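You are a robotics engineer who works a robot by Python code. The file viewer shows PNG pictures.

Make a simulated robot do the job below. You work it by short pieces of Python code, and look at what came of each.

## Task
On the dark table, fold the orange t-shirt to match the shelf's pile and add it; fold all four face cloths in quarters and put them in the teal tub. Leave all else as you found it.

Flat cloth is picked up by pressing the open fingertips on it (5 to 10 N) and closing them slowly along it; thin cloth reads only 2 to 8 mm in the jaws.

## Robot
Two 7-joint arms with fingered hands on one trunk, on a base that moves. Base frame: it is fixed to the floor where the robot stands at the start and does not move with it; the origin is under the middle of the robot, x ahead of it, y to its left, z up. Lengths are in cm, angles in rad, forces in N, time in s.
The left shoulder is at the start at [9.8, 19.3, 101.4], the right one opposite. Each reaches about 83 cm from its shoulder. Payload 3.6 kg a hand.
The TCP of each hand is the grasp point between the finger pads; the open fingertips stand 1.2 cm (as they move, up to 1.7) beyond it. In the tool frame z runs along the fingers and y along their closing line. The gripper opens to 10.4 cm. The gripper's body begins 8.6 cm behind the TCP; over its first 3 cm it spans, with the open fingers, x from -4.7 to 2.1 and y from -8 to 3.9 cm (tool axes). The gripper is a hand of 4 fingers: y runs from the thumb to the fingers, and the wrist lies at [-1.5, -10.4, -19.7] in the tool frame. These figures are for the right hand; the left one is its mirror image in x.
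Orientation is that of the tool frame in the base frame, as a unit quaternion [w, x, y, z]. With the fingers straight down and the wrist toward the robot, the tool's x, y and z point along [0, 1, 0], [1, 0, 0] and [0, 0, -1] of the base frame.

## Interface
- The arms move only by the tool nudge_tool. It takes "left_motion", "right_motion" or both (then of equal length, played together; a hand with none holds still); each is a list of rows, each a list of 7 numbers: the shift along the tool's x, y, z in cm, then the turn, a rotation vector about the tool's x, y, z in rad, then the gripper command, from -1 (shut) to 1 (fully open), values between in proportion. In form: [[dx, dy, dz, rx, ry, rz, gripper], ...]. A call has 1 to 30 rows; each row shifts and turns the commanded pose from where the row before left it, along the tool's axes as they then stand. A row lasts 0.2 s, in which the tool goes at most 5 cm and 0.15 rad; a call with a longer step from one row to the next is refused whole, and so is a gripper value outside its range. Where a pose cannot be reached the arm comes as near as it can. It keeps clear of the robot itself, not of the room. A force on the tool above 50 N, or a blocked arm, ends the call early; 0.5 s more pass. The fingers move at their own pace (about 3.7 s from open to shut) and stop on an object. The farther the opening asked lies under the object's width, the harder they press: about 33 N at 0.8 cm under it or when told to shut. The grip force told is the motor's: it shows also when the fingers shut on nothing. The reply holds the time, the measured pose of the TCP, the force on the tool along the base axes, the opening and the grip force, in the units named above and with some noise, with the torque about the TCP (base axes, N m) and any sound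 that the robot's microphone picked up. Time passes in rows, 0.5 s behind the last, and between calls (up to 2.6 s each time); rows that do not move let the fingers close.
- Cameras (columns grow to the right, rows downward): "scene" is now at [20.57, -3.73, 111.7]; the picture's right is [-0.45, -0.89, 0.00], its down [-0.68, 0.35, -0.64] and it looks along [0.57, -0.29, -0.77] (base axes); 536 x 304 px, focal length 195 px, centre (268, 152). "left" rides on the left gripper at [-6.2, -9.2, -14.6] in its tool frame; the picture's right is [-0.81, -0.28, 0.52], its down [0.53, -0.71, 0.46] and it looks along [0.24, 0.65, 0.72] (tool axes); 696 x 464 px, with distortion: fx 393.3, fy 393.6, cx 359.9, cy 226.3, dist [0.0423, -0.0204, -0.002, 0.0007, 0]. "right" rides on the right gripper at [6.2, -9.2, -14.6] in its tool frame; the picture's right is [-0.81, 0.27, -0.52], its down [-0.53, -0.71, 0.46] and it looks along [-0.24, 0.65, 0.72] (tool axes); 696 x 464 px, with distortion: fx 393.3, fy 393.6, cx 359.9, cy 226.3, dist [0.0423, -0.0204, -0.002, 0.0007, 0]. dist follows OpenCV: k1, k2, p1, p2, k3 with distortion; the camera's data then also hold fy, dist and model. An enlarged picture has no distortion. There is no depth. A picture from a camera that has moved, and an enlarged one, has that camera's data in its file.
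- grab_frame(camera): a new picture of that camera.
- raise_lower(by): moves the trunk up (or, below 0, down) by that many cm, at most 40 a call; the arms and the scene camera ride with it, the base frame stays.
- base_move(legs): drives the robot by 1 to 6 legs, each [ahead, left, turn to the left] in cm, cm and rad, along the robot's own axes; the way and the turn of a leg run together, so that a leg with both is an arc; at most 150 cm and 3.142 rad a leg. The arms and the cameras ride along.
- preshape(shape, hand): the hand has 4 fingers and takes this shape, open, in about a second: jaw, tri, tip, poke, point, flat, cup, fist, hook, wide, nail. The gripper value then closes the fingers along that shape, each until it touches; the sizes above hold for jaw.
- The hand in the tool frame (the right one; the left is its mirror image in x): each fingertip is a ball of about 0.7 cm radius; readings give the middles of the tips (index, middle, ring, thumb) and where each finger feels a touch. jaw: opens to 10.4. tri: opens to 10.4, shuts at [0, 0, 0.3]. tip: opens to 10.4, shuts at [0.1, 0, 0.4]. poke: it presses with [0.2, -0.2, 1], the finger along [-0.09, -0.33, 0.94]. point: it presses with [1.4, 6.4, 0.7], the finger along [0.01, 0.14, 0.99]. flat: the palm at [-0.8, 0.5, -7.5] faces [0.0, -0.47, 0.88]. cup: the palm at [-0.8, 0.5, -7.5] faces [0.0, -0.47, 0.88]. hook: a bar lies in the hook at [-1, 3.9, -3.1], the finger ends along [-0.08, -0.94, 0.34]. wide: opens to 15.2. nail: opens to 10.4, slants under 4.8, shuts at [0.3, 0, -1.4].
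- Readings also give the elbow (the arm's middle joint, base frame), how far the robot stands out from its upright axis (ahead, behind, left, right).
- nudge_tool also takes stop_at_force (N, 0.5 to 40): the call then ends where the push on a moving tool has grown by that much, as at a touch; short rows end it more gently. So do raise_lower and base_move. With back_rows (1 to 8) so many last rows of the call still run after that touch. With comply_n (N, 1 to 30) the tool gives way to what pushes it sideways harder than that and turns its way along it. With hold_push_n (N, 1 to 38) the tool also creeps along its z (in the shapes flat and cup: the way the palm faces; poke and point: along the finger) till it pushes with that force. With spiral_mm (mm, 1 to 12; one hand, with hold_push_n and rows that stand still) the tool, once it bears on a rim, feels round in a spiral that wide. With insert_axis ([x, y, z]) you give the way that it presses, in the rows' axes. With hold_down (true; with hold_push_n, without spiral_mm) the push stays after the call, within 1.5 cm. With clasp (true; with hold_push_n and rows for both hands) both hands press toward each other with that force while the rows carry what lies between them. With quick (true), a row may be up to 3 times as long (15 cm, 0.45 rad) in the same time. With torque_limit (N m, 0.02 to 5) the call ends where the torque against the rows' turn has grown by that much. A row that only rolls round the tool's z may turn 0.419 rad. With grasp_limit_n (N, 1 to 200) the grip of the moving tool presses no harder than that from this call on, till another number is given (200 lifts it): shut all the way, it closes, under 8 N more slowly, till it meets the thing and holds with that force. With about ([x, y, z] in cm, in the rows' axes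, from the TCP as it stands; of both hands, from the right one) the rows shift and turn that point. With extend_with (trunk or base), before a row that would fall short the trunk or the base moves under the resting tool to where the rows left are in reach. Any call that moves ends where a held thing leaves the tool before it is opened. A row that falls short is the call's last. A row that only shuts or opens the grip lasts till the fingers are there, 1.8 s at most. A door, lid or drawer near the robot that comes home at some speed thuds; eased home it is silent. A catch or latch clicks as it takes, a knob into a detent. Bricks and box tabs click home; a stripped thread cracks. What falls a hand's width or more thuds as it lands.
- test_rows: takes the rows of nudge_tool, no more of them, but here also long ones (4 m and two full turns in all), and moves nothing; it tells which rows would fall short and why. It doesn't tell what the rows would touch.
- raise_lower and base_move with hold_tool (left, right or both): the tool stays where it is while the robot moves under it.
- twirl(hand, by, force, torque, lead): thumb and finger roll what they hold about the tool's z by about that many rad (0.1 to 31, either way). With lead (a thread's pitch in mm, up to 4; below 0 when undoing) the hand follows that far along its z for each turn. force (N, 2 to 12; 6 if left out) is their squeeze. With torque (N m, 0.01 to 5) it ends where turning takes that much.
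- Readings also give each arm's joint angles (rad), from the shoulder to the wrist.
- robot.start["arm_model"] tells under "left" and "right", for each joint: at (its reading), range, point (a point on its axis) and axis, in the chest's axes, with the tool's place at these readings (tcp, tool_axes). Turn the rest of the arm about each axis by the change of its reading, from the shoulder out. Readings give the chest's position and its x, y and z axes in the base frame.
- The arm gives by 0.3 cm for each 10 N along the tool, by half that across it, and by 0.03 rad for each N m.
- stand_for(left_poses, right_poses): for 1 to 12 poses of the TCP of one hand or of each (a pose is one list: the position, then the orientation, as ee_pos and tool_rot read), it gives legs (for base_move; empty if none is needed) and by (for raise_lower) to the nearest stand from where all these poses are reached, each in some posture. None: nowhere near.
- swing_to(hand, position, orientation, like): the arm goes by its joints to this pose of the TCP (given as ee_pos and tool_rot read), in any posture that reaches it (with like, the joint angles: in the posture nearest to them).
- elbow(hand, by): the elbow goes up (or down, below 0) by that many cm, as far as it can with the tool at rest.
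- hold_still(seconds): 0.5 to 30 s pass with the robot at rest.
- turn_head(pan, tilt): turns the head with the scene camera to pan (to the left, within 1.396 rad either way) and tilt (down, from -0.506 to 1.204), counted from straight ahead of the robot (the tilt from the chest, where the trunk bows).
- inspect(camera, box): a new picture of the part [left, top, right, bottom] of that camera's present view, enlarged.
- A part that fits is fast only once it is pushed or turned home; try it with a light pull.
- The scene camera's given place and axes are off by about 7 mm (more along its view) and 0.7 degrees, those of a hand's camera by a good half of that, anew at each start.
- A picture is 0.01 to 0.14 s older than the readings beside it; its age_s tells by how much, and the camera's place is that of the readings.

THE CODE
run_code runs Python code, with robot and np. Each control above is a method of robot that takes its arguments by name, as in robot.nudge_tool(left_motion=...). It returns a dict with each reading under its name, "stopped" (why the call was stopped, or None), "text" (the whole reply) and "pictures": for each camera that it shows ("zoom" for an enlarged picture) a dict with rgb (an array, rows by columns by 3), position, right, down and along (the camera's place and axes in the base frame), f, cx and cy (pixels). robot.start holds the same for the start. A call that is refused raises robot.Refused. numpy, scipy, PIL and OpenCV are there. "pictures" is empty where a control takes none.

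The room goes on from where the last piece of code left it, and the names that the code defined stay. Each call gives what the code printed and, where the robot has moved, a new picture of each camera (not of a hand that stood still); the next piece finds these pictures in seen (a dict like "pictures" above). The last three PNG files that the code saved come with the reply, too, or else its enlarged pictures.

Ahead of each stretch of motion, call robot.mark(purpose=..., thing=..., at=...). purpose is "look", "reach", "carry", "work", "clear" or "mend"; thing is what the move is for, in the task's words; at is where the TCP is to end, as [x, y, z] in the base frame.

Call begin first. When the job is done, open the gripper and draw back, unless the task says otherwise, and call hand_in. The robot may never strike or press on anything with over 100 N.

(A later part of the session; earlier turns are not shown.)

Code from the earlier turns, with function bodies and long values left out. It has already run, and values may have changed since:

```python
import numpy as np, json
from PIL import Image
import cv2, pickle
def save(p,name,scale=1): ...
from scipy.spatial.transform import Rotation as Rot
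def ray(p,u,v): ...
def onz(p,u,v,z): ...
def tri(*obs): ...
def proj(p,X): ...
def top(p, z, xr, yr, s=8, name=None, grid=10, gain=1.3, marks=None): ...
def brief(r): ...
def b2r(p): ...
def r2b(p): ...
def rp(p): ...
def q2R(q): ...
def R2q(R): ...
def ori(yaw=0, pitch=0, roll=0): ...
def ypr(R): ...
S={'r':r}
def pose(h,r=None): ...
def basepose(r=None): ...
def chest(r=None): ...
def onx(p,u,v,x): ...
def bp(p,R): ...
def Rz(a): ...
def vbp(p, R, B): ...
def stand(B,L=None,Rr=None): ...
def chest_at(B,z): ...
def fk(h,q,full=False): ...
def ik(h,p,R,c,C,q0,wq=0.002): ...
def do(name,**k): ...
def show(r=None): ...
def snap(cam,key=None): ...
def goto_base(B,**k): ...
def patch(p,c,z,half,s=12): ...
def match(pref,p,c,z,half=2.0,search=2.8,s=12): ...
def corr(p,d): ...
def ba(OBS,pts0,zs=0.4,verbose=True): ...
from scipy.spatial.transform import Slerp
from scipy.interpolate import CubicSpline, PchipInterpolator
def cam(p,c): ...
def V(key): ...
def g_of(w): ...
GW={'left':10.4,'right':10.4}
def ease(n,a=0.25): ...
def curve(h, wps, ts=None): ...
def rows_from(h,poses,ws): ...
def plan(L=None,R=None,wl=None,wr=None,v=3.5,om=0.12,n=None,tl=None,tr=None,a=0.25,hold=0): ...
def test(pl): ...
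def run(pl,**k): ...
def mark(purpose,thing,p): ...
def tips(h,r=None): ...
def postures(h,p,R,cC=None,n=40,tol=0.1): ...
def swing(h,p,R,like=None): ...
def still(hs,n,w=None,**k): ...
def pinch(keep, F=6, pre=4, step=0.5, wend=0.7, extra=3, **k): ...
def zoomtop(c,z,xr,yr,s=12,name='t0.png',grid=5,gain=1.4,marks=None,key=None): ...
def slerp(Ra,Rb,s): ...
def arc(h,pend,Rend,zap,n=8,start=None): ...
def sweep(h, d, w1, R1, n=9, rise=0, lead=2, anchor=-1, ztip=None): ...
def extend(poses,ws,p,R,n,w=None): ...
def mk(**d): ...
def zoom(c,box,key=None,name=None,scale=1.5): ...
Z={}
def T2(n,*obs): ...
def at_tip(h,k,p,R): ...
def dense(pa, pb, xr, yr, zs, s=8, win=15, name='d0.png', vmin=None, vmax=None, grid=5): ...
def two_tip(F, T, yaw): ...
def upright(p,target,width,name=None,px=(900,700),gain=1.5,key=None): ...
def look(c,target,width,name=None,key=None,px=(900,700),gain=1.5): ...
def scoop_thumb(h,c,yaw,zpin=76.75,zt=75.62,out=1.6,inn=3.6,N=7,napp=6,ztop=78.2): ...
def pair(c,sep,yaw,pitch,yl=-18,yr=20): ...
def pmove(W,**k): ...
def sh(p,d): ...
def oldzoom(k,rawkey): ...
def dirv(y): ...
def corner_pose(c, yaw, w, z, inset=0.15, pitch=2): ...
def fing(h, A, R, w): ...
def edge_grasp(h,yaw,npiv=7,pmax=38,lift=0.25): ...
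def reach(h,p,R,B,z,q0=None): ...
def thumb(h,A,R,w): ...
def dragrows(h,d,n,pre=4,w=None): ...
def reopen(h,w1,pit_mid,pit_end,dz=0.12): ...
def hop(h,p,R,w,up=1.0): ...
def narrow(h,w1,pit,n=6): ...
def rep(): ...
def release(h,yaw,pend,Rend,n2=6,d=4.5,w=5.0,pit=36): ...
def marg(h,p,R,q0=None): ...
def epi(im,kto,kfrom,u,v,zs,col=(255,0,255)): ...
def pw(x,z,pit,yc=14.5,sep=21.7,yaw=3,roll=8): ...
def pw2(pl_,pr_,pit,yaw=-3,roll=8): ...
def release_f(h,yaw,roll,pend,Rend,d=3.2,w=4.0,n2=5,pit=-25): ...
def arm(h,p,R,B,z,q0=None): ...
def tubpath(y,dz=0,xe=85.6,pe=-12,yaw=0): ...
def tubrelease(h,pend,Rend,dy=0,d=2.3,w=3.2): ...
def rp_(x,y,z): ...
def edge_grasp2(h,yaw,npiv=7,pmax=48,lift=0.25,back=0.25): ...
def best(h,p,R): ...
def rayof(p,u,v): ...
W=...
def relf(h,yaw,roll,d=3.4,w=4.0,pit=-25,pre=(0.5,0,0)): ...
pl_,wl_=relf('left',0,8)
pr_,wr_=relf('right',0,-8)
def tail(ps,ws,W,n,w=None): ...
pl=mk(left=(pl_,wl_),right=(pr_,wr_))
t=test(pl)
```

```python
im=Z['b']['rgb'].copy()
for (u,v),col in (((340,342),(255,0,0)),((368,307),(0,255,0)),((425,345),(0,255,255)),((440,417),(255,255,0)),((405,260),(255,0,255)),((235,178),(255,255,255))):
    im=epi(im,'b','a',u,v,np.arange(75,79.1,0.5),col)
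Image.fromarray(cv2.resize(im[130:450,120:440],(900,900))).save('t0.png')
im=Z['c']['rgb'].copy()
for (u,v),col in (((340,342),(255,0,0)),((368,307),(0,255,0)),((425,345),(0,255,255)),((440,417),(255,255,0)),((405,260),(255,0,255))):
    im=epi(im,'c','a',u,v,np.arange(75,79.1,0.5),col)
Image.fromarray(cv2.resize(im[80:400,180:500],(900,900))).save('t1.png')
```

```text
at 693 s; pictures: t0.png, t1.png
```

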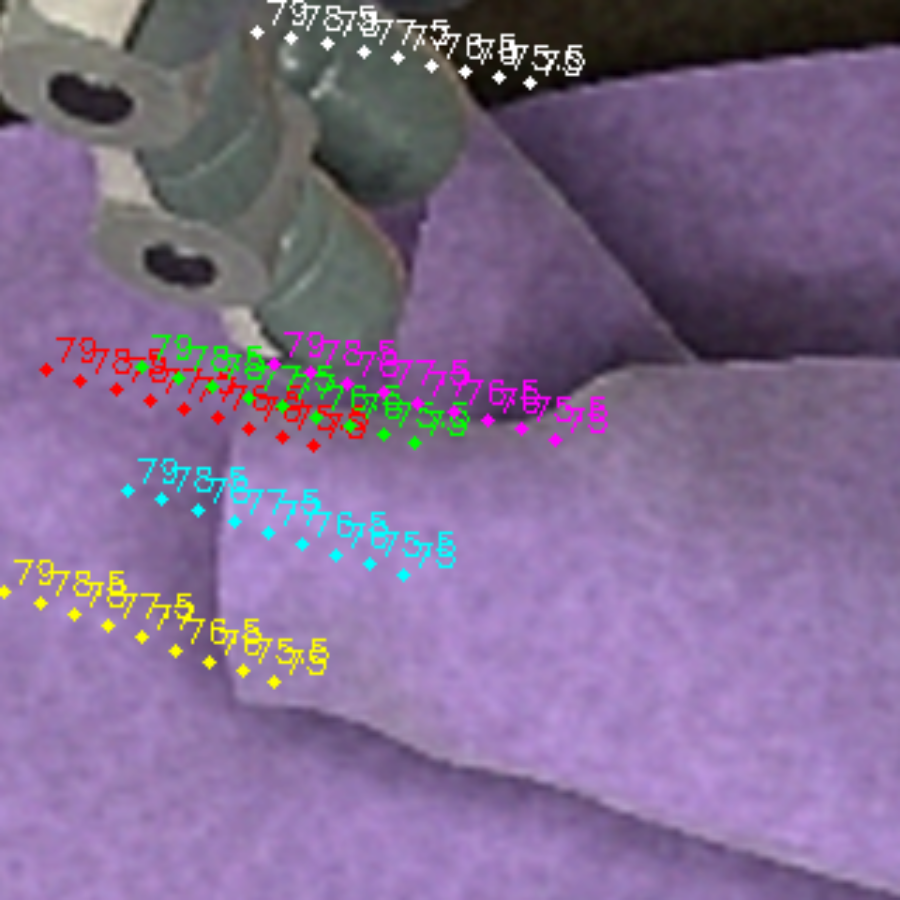

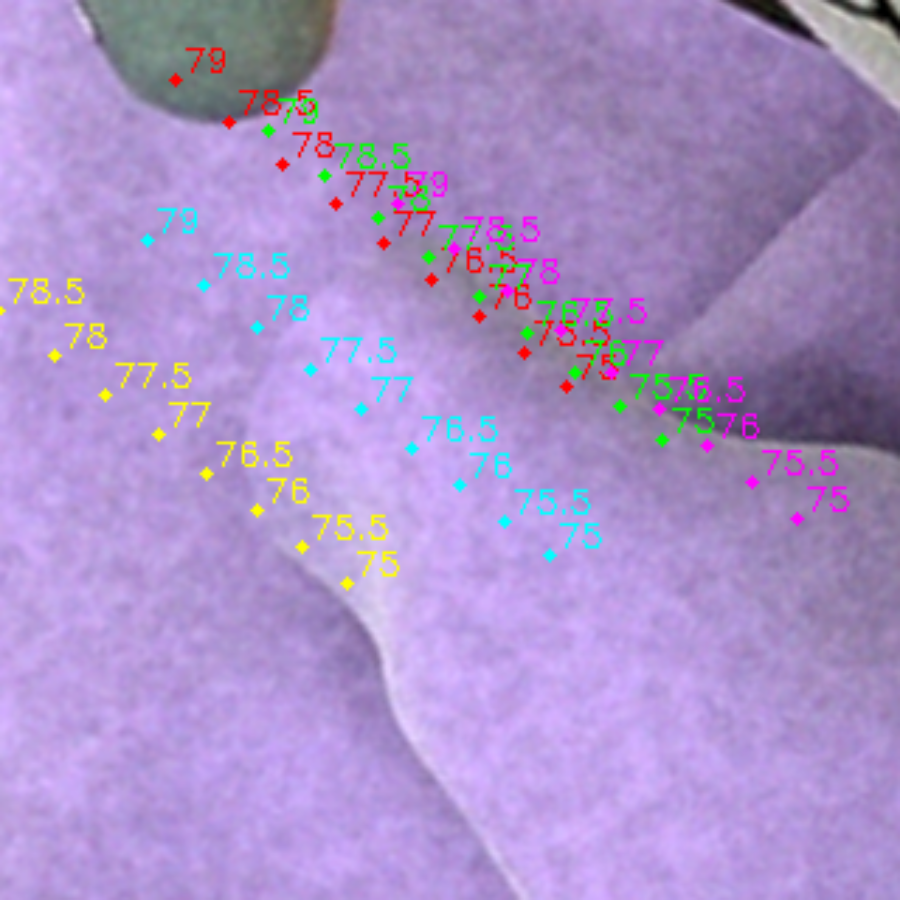

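```python
for nm,(u,v,z) in (('tip',(340,342,76.4)),('top',(368,307,77.6)),('nearTop',(425,345,77.7)),('nearBot',(440,417,75.9)),('side',(405,260,76.6)),('farfold',(235,178,76.4))): print(nm,onz(Z['a'],u,v,z).round(2))
for P_,R in (((54.7,15,76.8),ori(-5,0,0)),((52.5,7,84),ori(-45,0,0)),((60,4,77.3),ori(-75,0,0)),((60,4,77.3),ori(-60,-15,0))):
    print(marg('left',np.array(P_),R))
```

```text
tip [55.49 16.24 76.4 ]
top [55.04 15.96 77.6 ]
nearTop [53.75 16.02 77.7 ]
nearBot [53.34 16.15 75.9 ]
side [55.57 14.28 76.6 ]
farfold [59.28 14.64 76.4 ]
ep 0.0 er 0.0 marg 0.72 q [ 1.48  0.49 -1.85  1.55  0.39 -0.95  1.54] elbow [ 33.  40. 111.]
ep 0.0 er 0.0 marg 0.60 q [ 1.74  0.45 -1.97  1.65  0.79 -0.6   0.88] elbow [ 36.  39. 117.]
ep 0.0 er 0.0 marg 0.44 q [ 1.39  0.04 -1.34  0.58  1.69 -0.81 -1.07] elbow [ 35.  27. 108.]
ep 0.0 er 0.0 marg 0.29 q [ 1.46 -0.11 -1.47  0.45  1.43 -0.88 -0.56] elbow [ 35.  22. 110.]
at 693 s; pictures: none, as the robot has not moved
```

```python
T=np.array([54.45,14.85,77.4]);R=ori(-3,0,0)
mark('mend','purple face cloth',T)
pl=plan(L=[((54.3,20,85),ori(-4,2,0)),(T+[0,0.1,2.8],R),(T,R)],R=[((50,1,88),ori(50,3,0)),((48,-11,89),ori(20,8,0))],wl=3.1,wr=3.0,v=3.0)
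t=test(pl)
if 'short' not in t:
    r=run(pl);show();rep()
    look('left',(54.5,14,76.5),11,'t1.png','a',gain=1.9)
    look('scene',(54.5,14,76.5),14,'t0.png','b',gain=1.7)
```

```text
test(13 rows): every row is in reach
left fingertips at the last pose, as now bent (base frame): [[58.3, -8.5, 76.9], [59.1, -6.9, 77.0], [59.9, -5.4, 77.4], [53.6, -5.6, 77.1]]
right fingertips at the last pose, as now bent (base frame): [[43.7, -27.8, 89.1], [43.7, -29.5, 89.1], [43.7, -31.1, 89.5], [37.1, -28.2, 88.2]]
L [54.62 14.82 77.48] ypr [-3.   0.2 -0.1] F [ 1.2 -0.3 -0.1] w 2.99 g 0.1 q [ 1.52  0.48 -1.88  1.57  0.4  -0.98  1.61]
R [ 48.08 -11.03  88.97] ypr [20.  8. -0.] F [0.2 0.1 0.3] w 2.94 g 0.1 q [ 1.02  1.17 -1.12  2.14  0.5  -0.8   0.86]
t 695.7 base [ 3.102  8.622 -0.005] chest [  5.9   8.9 124.7] out [58.0, 26.0, 38.0, 54.0]
  >> left joints allow a turn about the tool's z of: [1.047, -1.92]
  >> right joints allow a turn about the tool's z of: [1.396, -3.665]
['left_ft_torque: [0.1, 0.11, 0.0]', 'right_ft_torque: [0.02, 0.08, 0.02]']
[[56.84, 14.13, 77.12], [56.83, 15.76, 77.05], [52.31, 14.93, 77.23]] [[49.93, -9.76, 88.84], [50.6, -11.26, 88.89], [46.05, -11.76, 88.32]]
at 696 s; pictures: scene, right, left, t1.png, t0.png
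```

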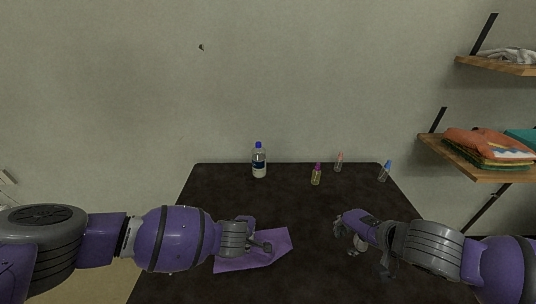

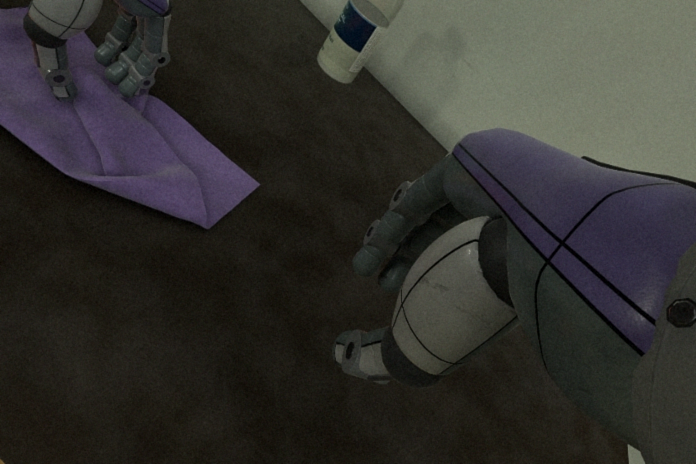

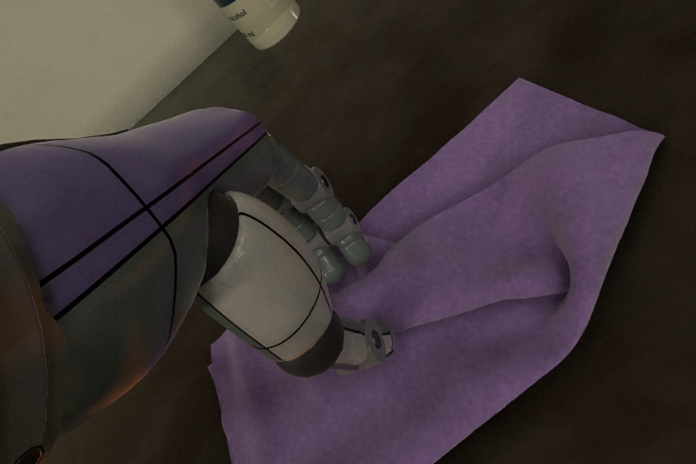

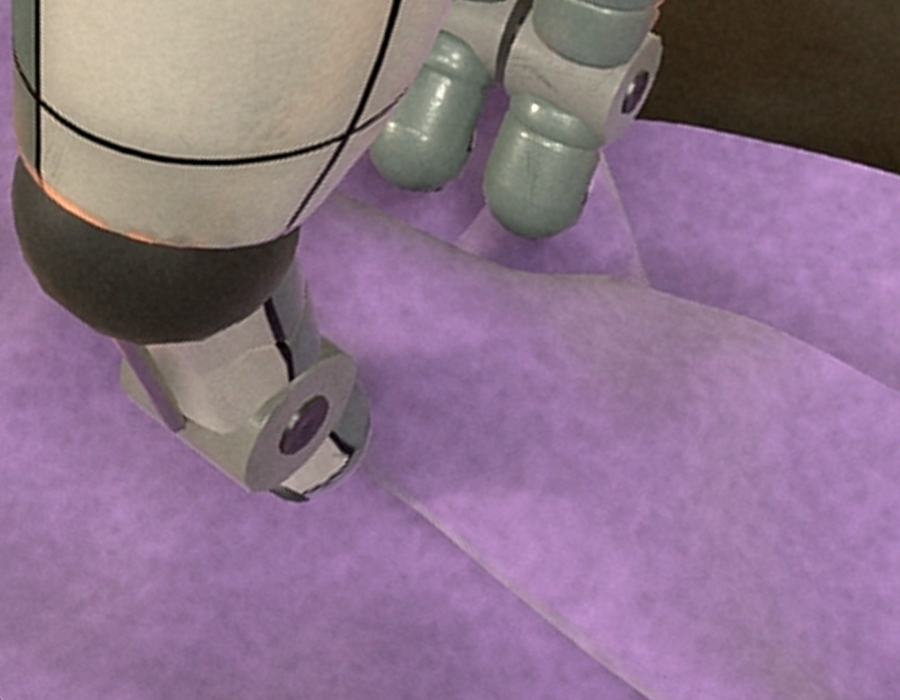

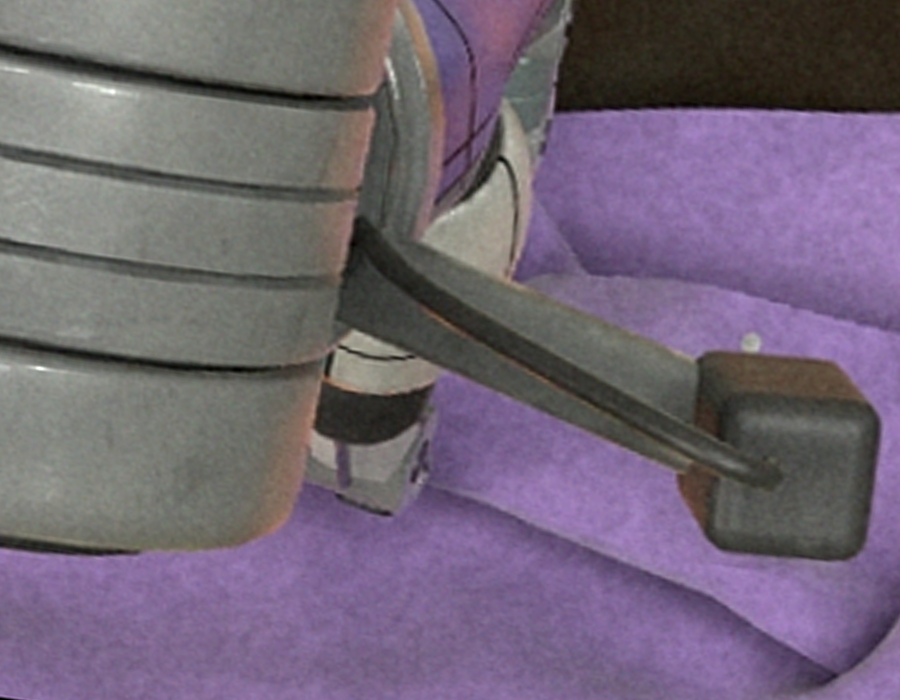

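```python
p,R=pose('left');T=np.array([54.35,15.0,77.1])
ps=[(p+(T-p)*s,R) for s in (0.5,1,1,1,1,1,1,1)];ws=[2.7,2.1,1.5,0,0,0,0,0]
r=run(mk(left=(ps,ws)),grasp_limit_n=14);show()
pl=plan(L=[((54,14.2,79.8),ori(-8,0,0)),((53.5,12,82),ori(-22,0,0))],wl=0,v=1.8)
r=run(pl);show()
look('right',(53,11,78),22,'t2.png','c',gain=1.9)
look('left',(53,11,78),20,'t1.png','a',gain=1.9)
```

```text
L [54.28 15.05 77.09] ypr [-3.   0.2 -0.1] F [ 1.4 -0.4 -0.4] w 0.78 g 14.2 q [ 1.51  0.48 -1.89  1.58  0.39 -0.98  1.61]
R [ 48.1  -11.01  88.97] ypr [20.1  7.9 -0.1] F [ 0.1 -0.3  0.4] w 2.94 g 0.0 q [ 1.02  1.17 -1.12  2.14  0.5  -0.8   0.86]
t 698.0 base [ 3.093  8.619 -0.005] chest [  5.9   8.9 124.7] out [57.0, 26.0, 39.0, 54.0]
  >> left_mean force: [1.14, -0.76, -0.32]
  >> right_mean force: [-0.02, -0.32, 0.37]
  >> left joints allow a turn about the tool's z of: [1.047, -1.92]
L [53.55 11.94 81.99] ypr [-22.    0.    0.1] F [ 1.2 -0.3 -0.4] w 0.73 g 14.7 q [ 1.66  0.52 -1.94  1.69  0.53 -0.83  1.33]
R [ 48.1  -11.01  88.97] ypr [20.1  7.9 -0.1] F [ 0.2 -0.1  0.4] w 2.94 g 0.0 q [ 1.02  1.17 -1.12  2.14  0.5  -0.8   0.86]
t 699.7 base [ 3.093  8.619 -0.005] chest [  5.9   8.9 124.7] out [56.0, 26.0, 40.0, 54.0]
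  >> left joints allow a turn about the tool's z of: [0.524, -2.443]
at 700 s; pictures: scene, left, t2.png, t1.png
```

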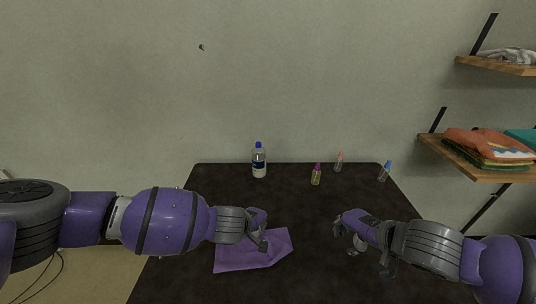

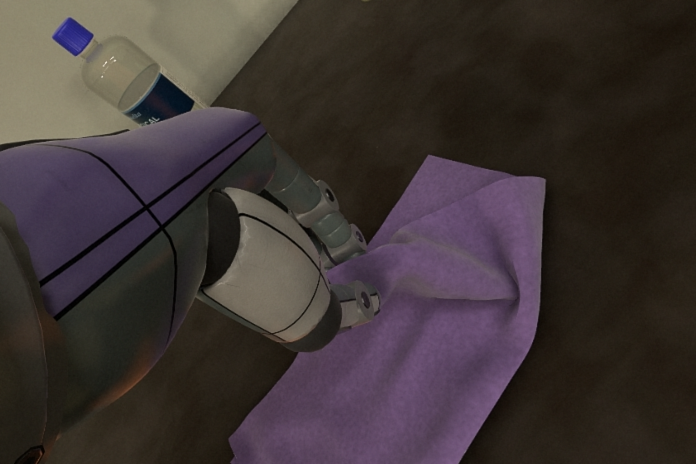

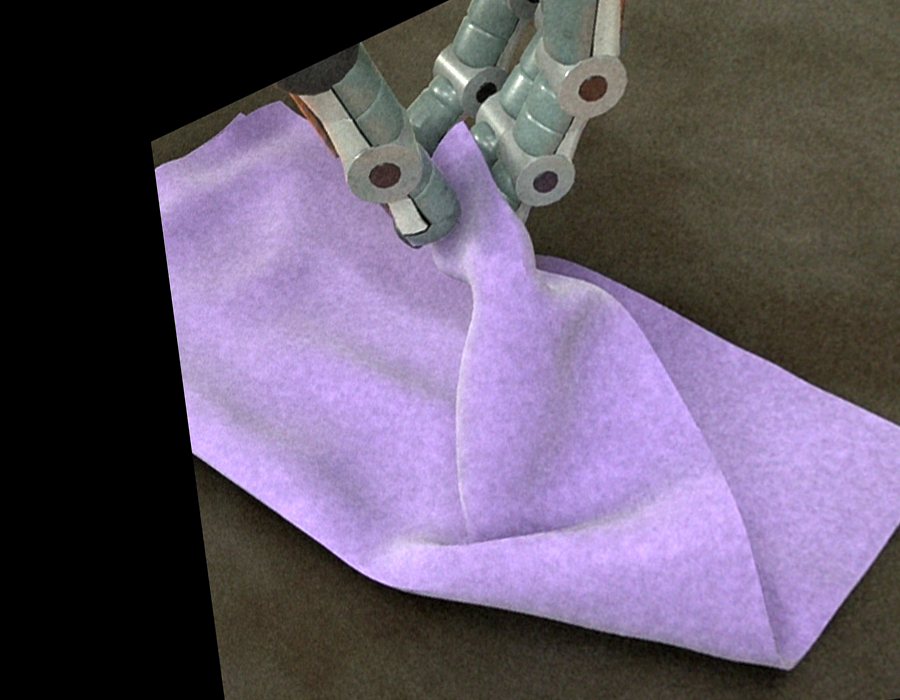

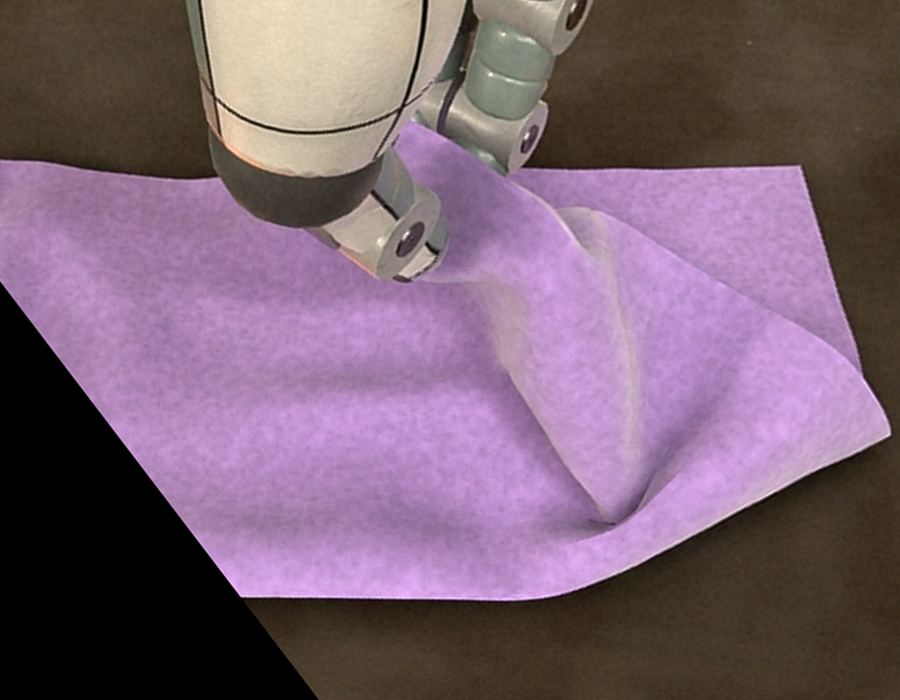

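```python
mark('mend','purple face cloth',(59.6,5.6,77.6))
pl=plan(L=[((51.8,9.2,84),ori(-45,0,0)),((55,6.8,82.3),ori(-62,0,0)),((58.3,5.8,79.6),ori(-72,0,0)),((59.4,5.5,77.8),ori(-75,0,0))],wl=0,v=1.8)
t=test(pl)
if 'short' not in t:
    r=run(pl);show()
    look('right',(55,7,76),24,'t2.png','c',gain=1.9)
    zoomtop('scene',75.5,(40,68),(-6,30),s=22,name='t0.png',grid=5,gain=1.6)
```

```text
test(19 rows): every row is in reach
left fingertips at the last pose, as now bent (base frame): [[56.4, -18.2, 77.4], [58.1, -18.2, 77.4], [59.8, -18.1, 77.6], [57.0, -16.7, 77.7]]
L [59.31  5.53 77.78] ypr [-74.8   0.2  -0.2] F [ 1.  -0.1 -0.3] w 0.75 g 13.8 q [ 1.49  0.15 -1.69  0.74  2.   -0.68 -1.03]
R [ 48.1  -11.01  88.97] ypr [20.1  7.9 -0.1] F [-0.3 -0.4  0.1] w 2.94 g 0.0 q [ 1.02  1.17 -1.12  2.14  0.5  -0.8   0.86]
t 703.9 base [ 3.093  8.619 -0.005] chest [  5.9   8.9 124.6] out [62.0, 26.0, 28.0, 54.0]
  >> left joints allow a turn about the tool's z of: [0.175, -0.175]
at 704 s; pictures: scene, left, t2.png, t0.png
```

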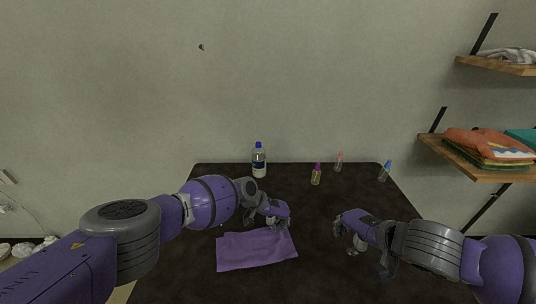

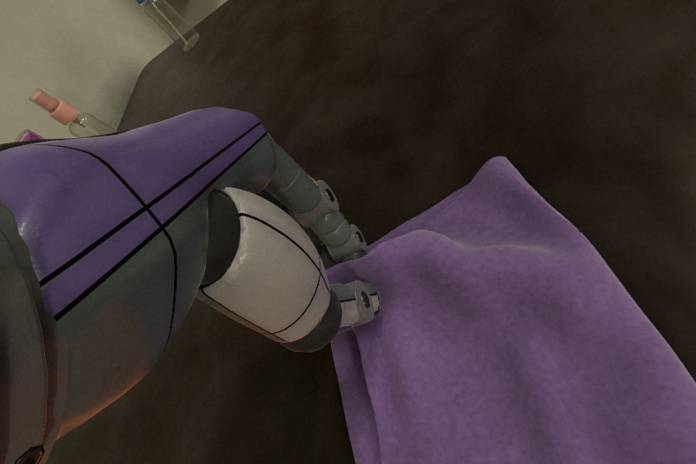

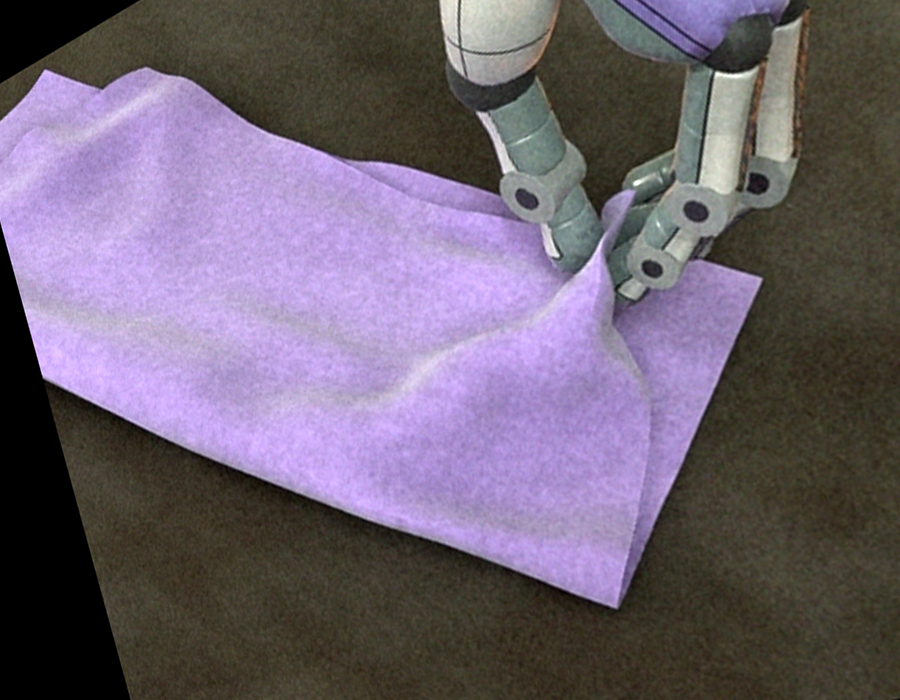

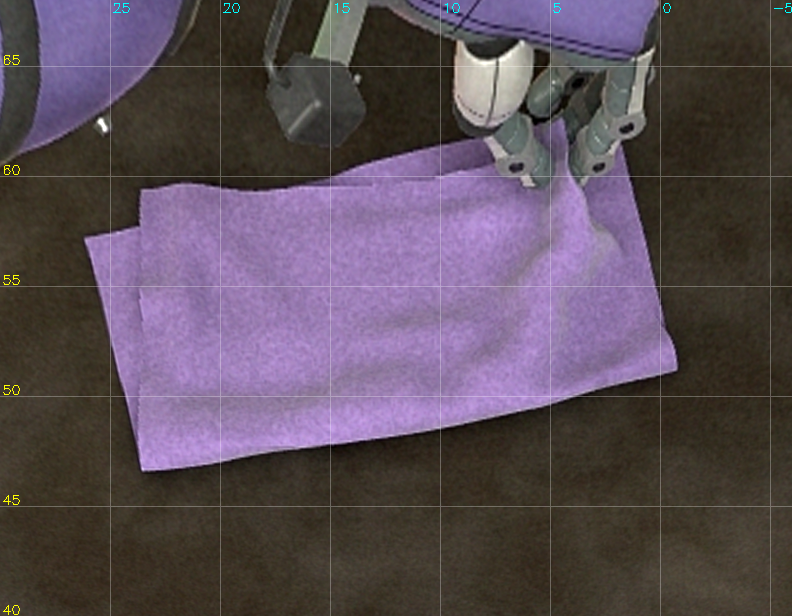

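```python
Dc=onz(Z['c'],760,280,75.2);Cc=onz(Z['c'],44,70,75.2);print('D',Dc,'C',Cc,'foldR',onz(Z['c'],620,607,75.4),np.linalg.norm(Dc-Cc))
look('scene',(57,22,76),14,'t0.png','b',gain=1.7)
look('right',(57,22,76),14,'t2.png','c2',gain=1.9)
look('left',(59,5,77),12,'t1.png','a',gain=1.9)
```

```text
D [63.33   2.156 75.2  ] C [57.49  26.535 75.2  ] foldR [51.388 -0.826 75.4  ] 25.068680961388807
at 704 s; pictures: t0.png, t2.png, t1.png
```

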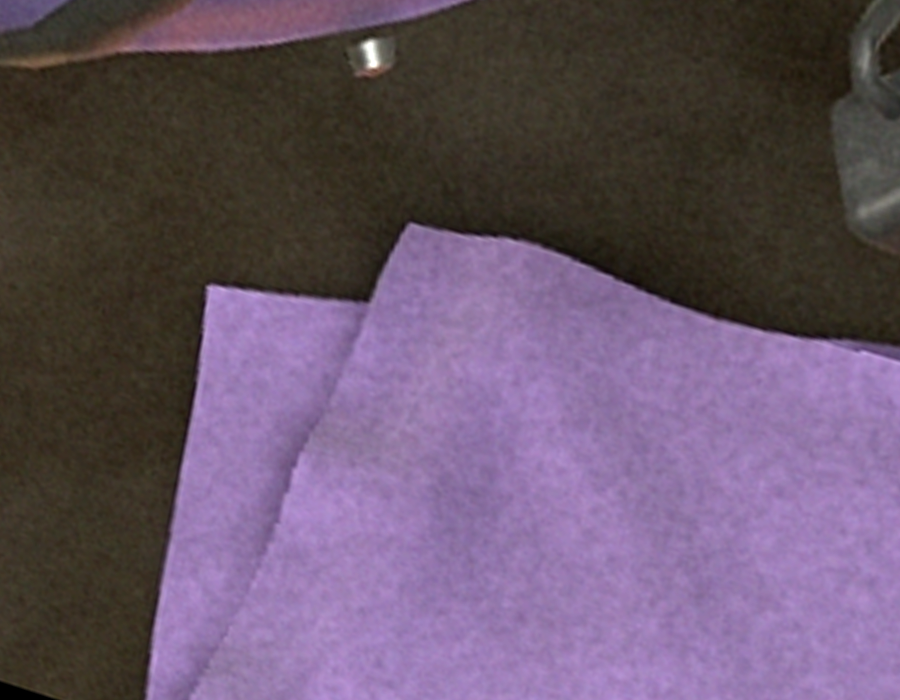

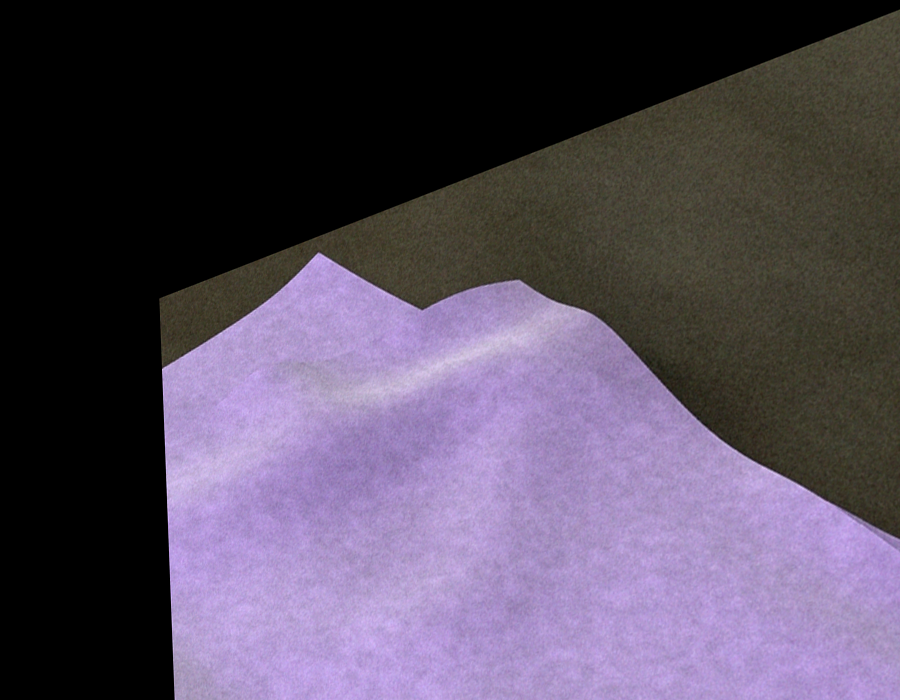

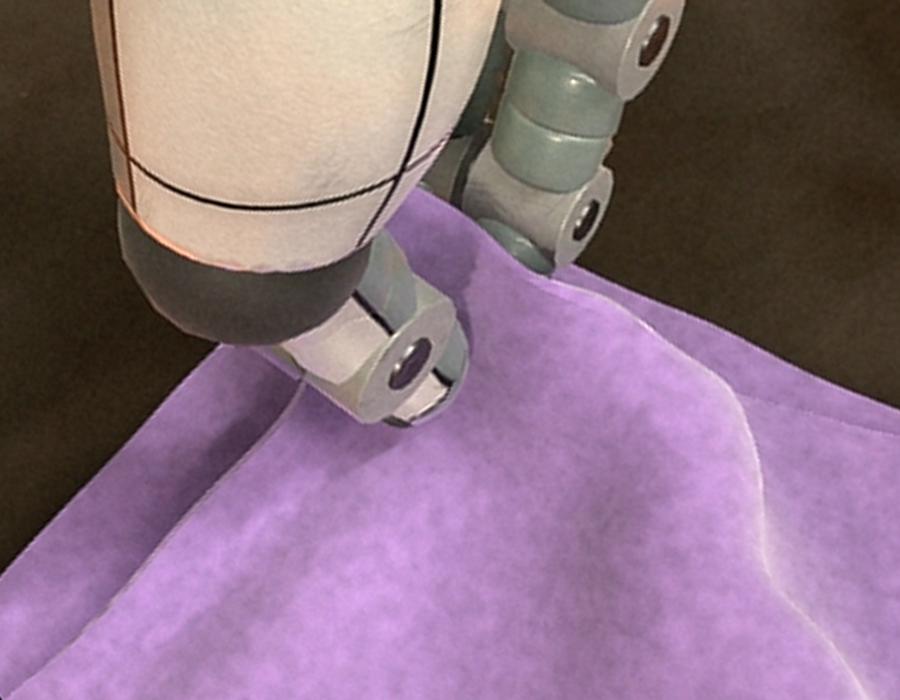

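```python
Bc=T2('B',('b',410,223,1),('c2',518,280,1))
p,R=pose('left');T=np.array([61.0,7.0,77.3]);R1=ori(-76,0,0)
mark('mend','purple face cloth',T)
ps=[(p+(T-p)*s+[0,0,0.6*np.sin(np.pi*s)],slerp(R,R1,s)) for s in ease(4)];ws=[0]*4
for i in range(1,8):
    w=min(4.2,0.75+0.55*i);wa=min(4.2,0.75+0.55*(i-0.5))
    ps.append((T+R1[:,1]*(wa-0.75)*0.35,R1));ws.append(w)
pl=mk(left=(ps,ws));t=test(pl)
if 'short' not in t:
    r=run(pl);show();rep()
    look('right',(58,7,76),18,'t2.png','c',gain=1.9)
    zoomtop('scene',75.5,(40,68),(-6,30),s=22,name='t0.png',grid=5,gain=1.6)
```

```text
B [59.43 23.53 75.5 ] [0.05, 0.05]
test(11 rows): every row is in reach
left fingertips at the last pose, as now bent (base frame): [[58.3, -18.6, 77.0], [60.0, -18.5, 77.0], [61.8, -18.6, 77.2], [58.9, -17.2, 77.3]]
L [61.36  5.85 77.3 ] ypr [-76.3  -0.2  -0.1] F [ 1.  -0.1 -0.5] w 4.21 g 0.1 q [ 1.46 -0.04 -1.56  0.32  2.08 -0.84 -1.32]
R [ 48.1  -11.    88.97] ypr [20.1  7.9 -0.1] F [ 0.1 -0.5  0.3] w 2.94 g 0.0 q [ 1.02  1.17 -1.12  2.14  0.5  -0.8   0.86]
t 707.1 base [ 3.093  8.619 -0.005] chest [  5.9   8.9 124.6] out [64.0, 26.0, 26.0, 54.0]
  >> left joints allow a turn about the tool's z of: [0.0, 0.0]
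['left_ft_torque: [0.05, 0.12, -0.08]', 'right_ft_torque: [0.06, 0.03, 0.05]']
[[61.5, 3.01, 76.91], [63.08, 3.36, 76.96], [60.61, 8.66, 76.99]] [[49.95, -9.73, 88.83], [50.63, -11.23, 88.89], [46.07, -11.73, 88.33]]
at 707 s; pictures: scene, left, t2.png, t0.png
```

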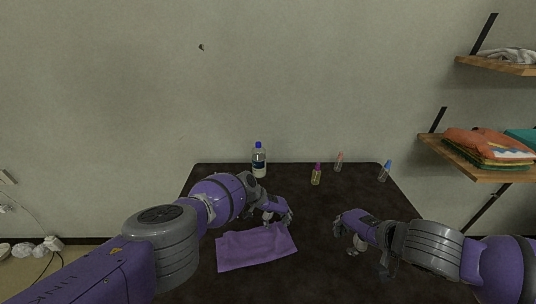

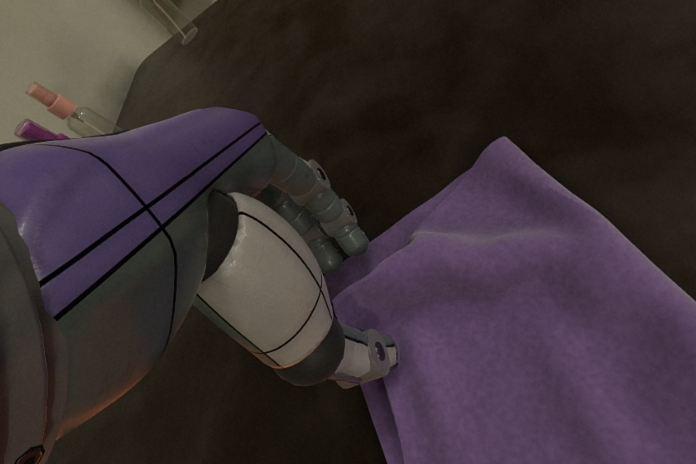

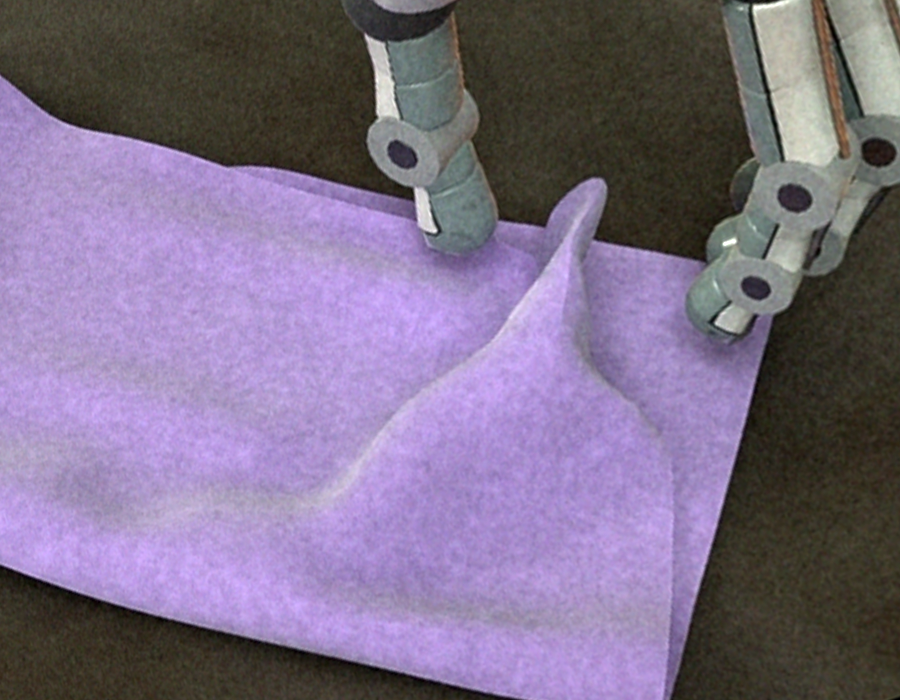

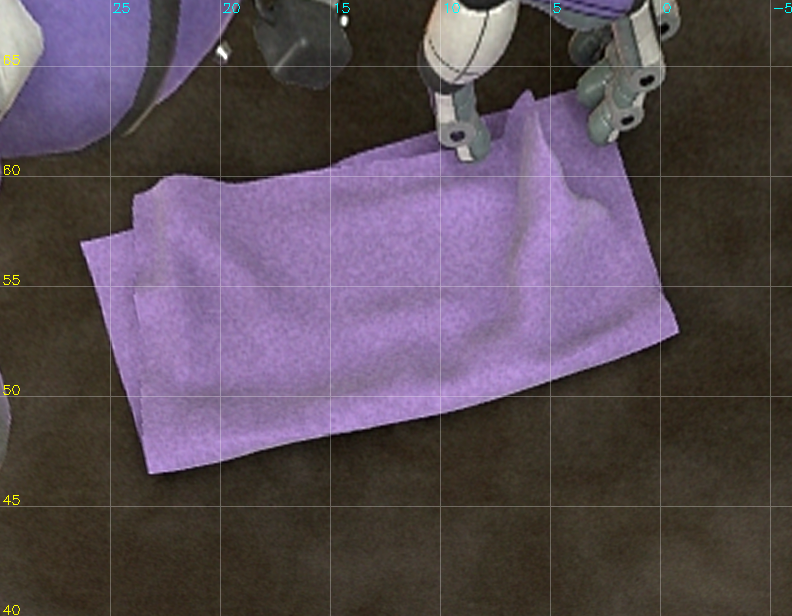

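```python
p,R=pose('left');R1=ori(-78,0,0);T=np.array([58.9,6.2,77.4])
mark('mend','purple face cloth',T+[0,0,-1])
ps=[(p+[-0.3,0,0.6],R),(p+[-1.2,0.15,0.9],R1),(T+[0.3,0,0.6],R1),(T,R1)]
r=run(mk(left=(ps,[3.7,3.2,3.0,3.0])));rep()
rows=[[0,0,0,0,0,0,g_of(3.0)]]*5
for w in np.linspace(3.0,6.6,9)[1:]: rows.append([0,0,0,0,0,0,g_of(w)])
rows+=[[0,0,0,0,0,0,g_of(6.6)]]*2
r=do('nudge_tool',left_motion=rows,hold_push_n=4);GW['left']=6.6
show();rep()
look('right',(58,7,76),18,'t2.png','c',gain=1.9)
zoomtop('scene',75.5,(40,68),(-6,30),s=22,name='t0.png',grid=5,gain=1.6)
```

```text
['left_ft_torque: [0.09, 0.12, -0.08]', 'right_ft_torque: [0.06, 0.07, 0.05]']
[[58.75, 4.08, 76.93], [60.47, 4.39, 76.94], [58.52, 8.09, 77.12]] [[49.94, -9.75, 88.83], [50.62, -11.25, 88.89], [46.06, -11.76, 88.33]]
L [58.99  6.05 76.28] ypr [-77.9   0.3   0. ] F [1.2 0.2 7.2] w 6.11 g 9.9 q [ 1.44  0.11 -1.6   0.64  2.   -0.74 -1.18]
R [ 48.04 -11.02  89.01] ypr [20.1  7.9 -0.1] F [ 0.1 -0.4  0.3] w 2.94 g 0.0 q [ 1.02  1.17 -1.12  2.14  0.5  -0.8   0.86]
t 712.8 base [ 3.102  8.622 -0.005] chest [  5.9   8.9 124.7] out [61.0, 26.0, 26.0, 54.0]
  >> left_mean force: [1.05, -0.33, 2.7]
  >> right_mean force: [-0.09, -0.4, 0.25]
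  >> left joints allow a turn about the tool's z of: [0.0, -0.175]
['left_ft_torque: [0.07, 0.16, -0.1]', 'right_ft_torque: [0.05, 0.05, 0.05]']
[[59.22, 2.15, 75.88], [60.92, 2.51, 75.93], [58.24, 9.55, 75.89]] [[49.89, -9.75, 88.87], [50.57, -11.25, 88.93], [46.01, -11.76, 88.37]]
at 714 s; pictures: scene, left, t2.png, t0.png
```

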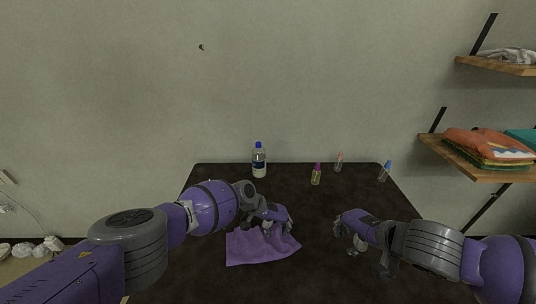

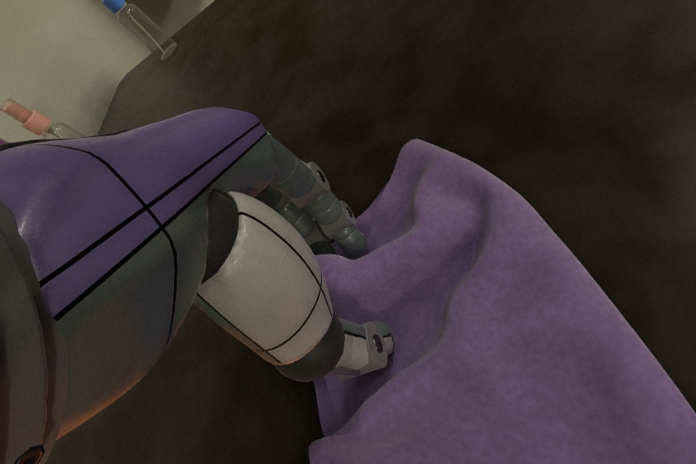

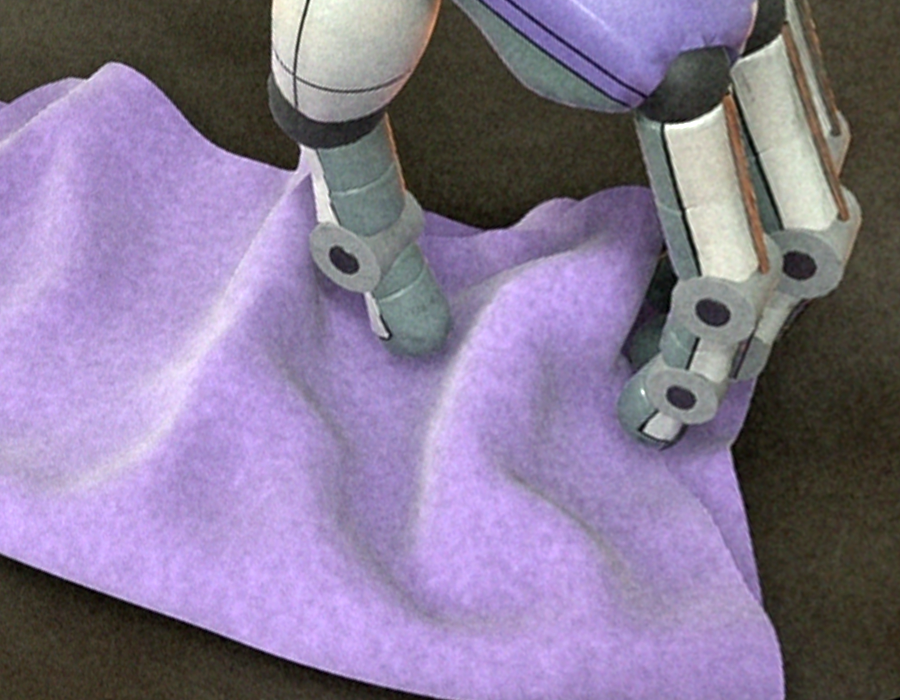

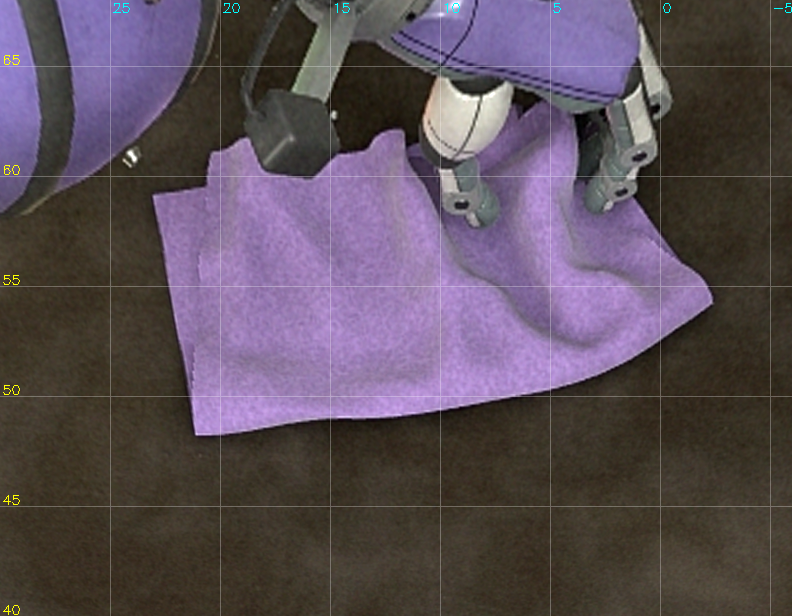

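```python
print(S['r']['text'][-900:])
p,R=pose('left')
mark('mend','purple face cloth',p+[-1,1,4])
pl=plan(L=[(p+[-0.1,0,2],R),(p+[-1,1,4.5],ori(-72,0,0))],wl=6.6,v=1.5)
r=run(pl);show();rep()
look('right',(58,9,76),24,'t2.png','c',gain=1.9)
look('left',(58,6,76),16,'t1.png','a',gain=1.9)
zoomtop('scene',75.5,(40,68),(-6,30),s=22,name='t0.png',grid=5,gain=1.6)
```

```text
]]
left_joint angles: [1.44, 0.112, -1.604, 0.635, 2.0, -0.745, -1.183]
left_elbow: [43.5, 13.2, 108.9]
right_ee_pos: [40.36, -28.3, 89.01]
right_tool_rot: [0.05, 0.718, 0.693, 0.047]
right_contact_force: [-0.1, -0.4, 0.3]
right_mean force: [-0.09, -0.4, 0.25]
right_ft_torque: [0.05, 0.05, 0.05]
right_width: 2.94
right_grip_force: 0.0
right_shape: jaw
right_fingertips: [[0.56, 2.13, 0.43], [-1.08, 2.26, 0.4], [-2.7, 2.2, 0.06], [0.01, -2.23, 0.34]]
right_joint angles: [1.023, 1.168, -1.124, 2.145, 0.497, -0.805, 0.859]
right_elbow: [1.9, -41.9, 113.1]
left joints allow a turn about the tool's z of: [0.0, -0.175]
trunk travel left (down, up): [-46.6, 7.0]
robot x, y, heading: [6.12, 6.82, -0.391]
stands out: [61.0, 26.0, 26.0, 54.0]
chest position: [8.77, 6.02, 124.66]
chest axes: [[0.8638, -0.355, -0.3576], [0.3801, 0.9249, 0.0], [0.3308, -0.1359, 0.9339]]
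head pan, tilt: [-0.002, 0.599]
L [57.89  7.19 80.48] ypr [-72.2  -0.1   0.3] F [ 1.3 -0.5 -0.5] w 6.63 g 0.1 q [ 1.56  0.31 -1.74  1.06  1.83 -0.61 -0.74]
R [ 48.08 -11.02  89.  ] ypr [20.1  7.9 -0.1] F [-0.1 -0.4  0.3] w 2.94 g 0.1 q [ 1.02  1.17 -1.12  2.15  0.5  -0.8   0.86]
t 715.0 base [ 3.093  8.619 -0.005] chest [  5.9   8.9 124.6] out [61.0, 26.0, 33.0, 54.0]
  >> left joints allow a turn about the tool's z of: [0.524, 0.0]
['left_ft_torque: [0.12, 0.12, -0.09]', 'right_ft_torque: [0.04, 0.02, 0.03]']
[[58.52, 3.07, 80.07], [60.13, 3.73, 80.12], [56.73, 11.16, 80.17]] [[49.92, -9.75, 88.86], [50.6, -11.25, 88.92], [46.04, -11.75, 88.36]]
at 715 s; pictures: scene, left, t2.png, t1.png, t0.png
```

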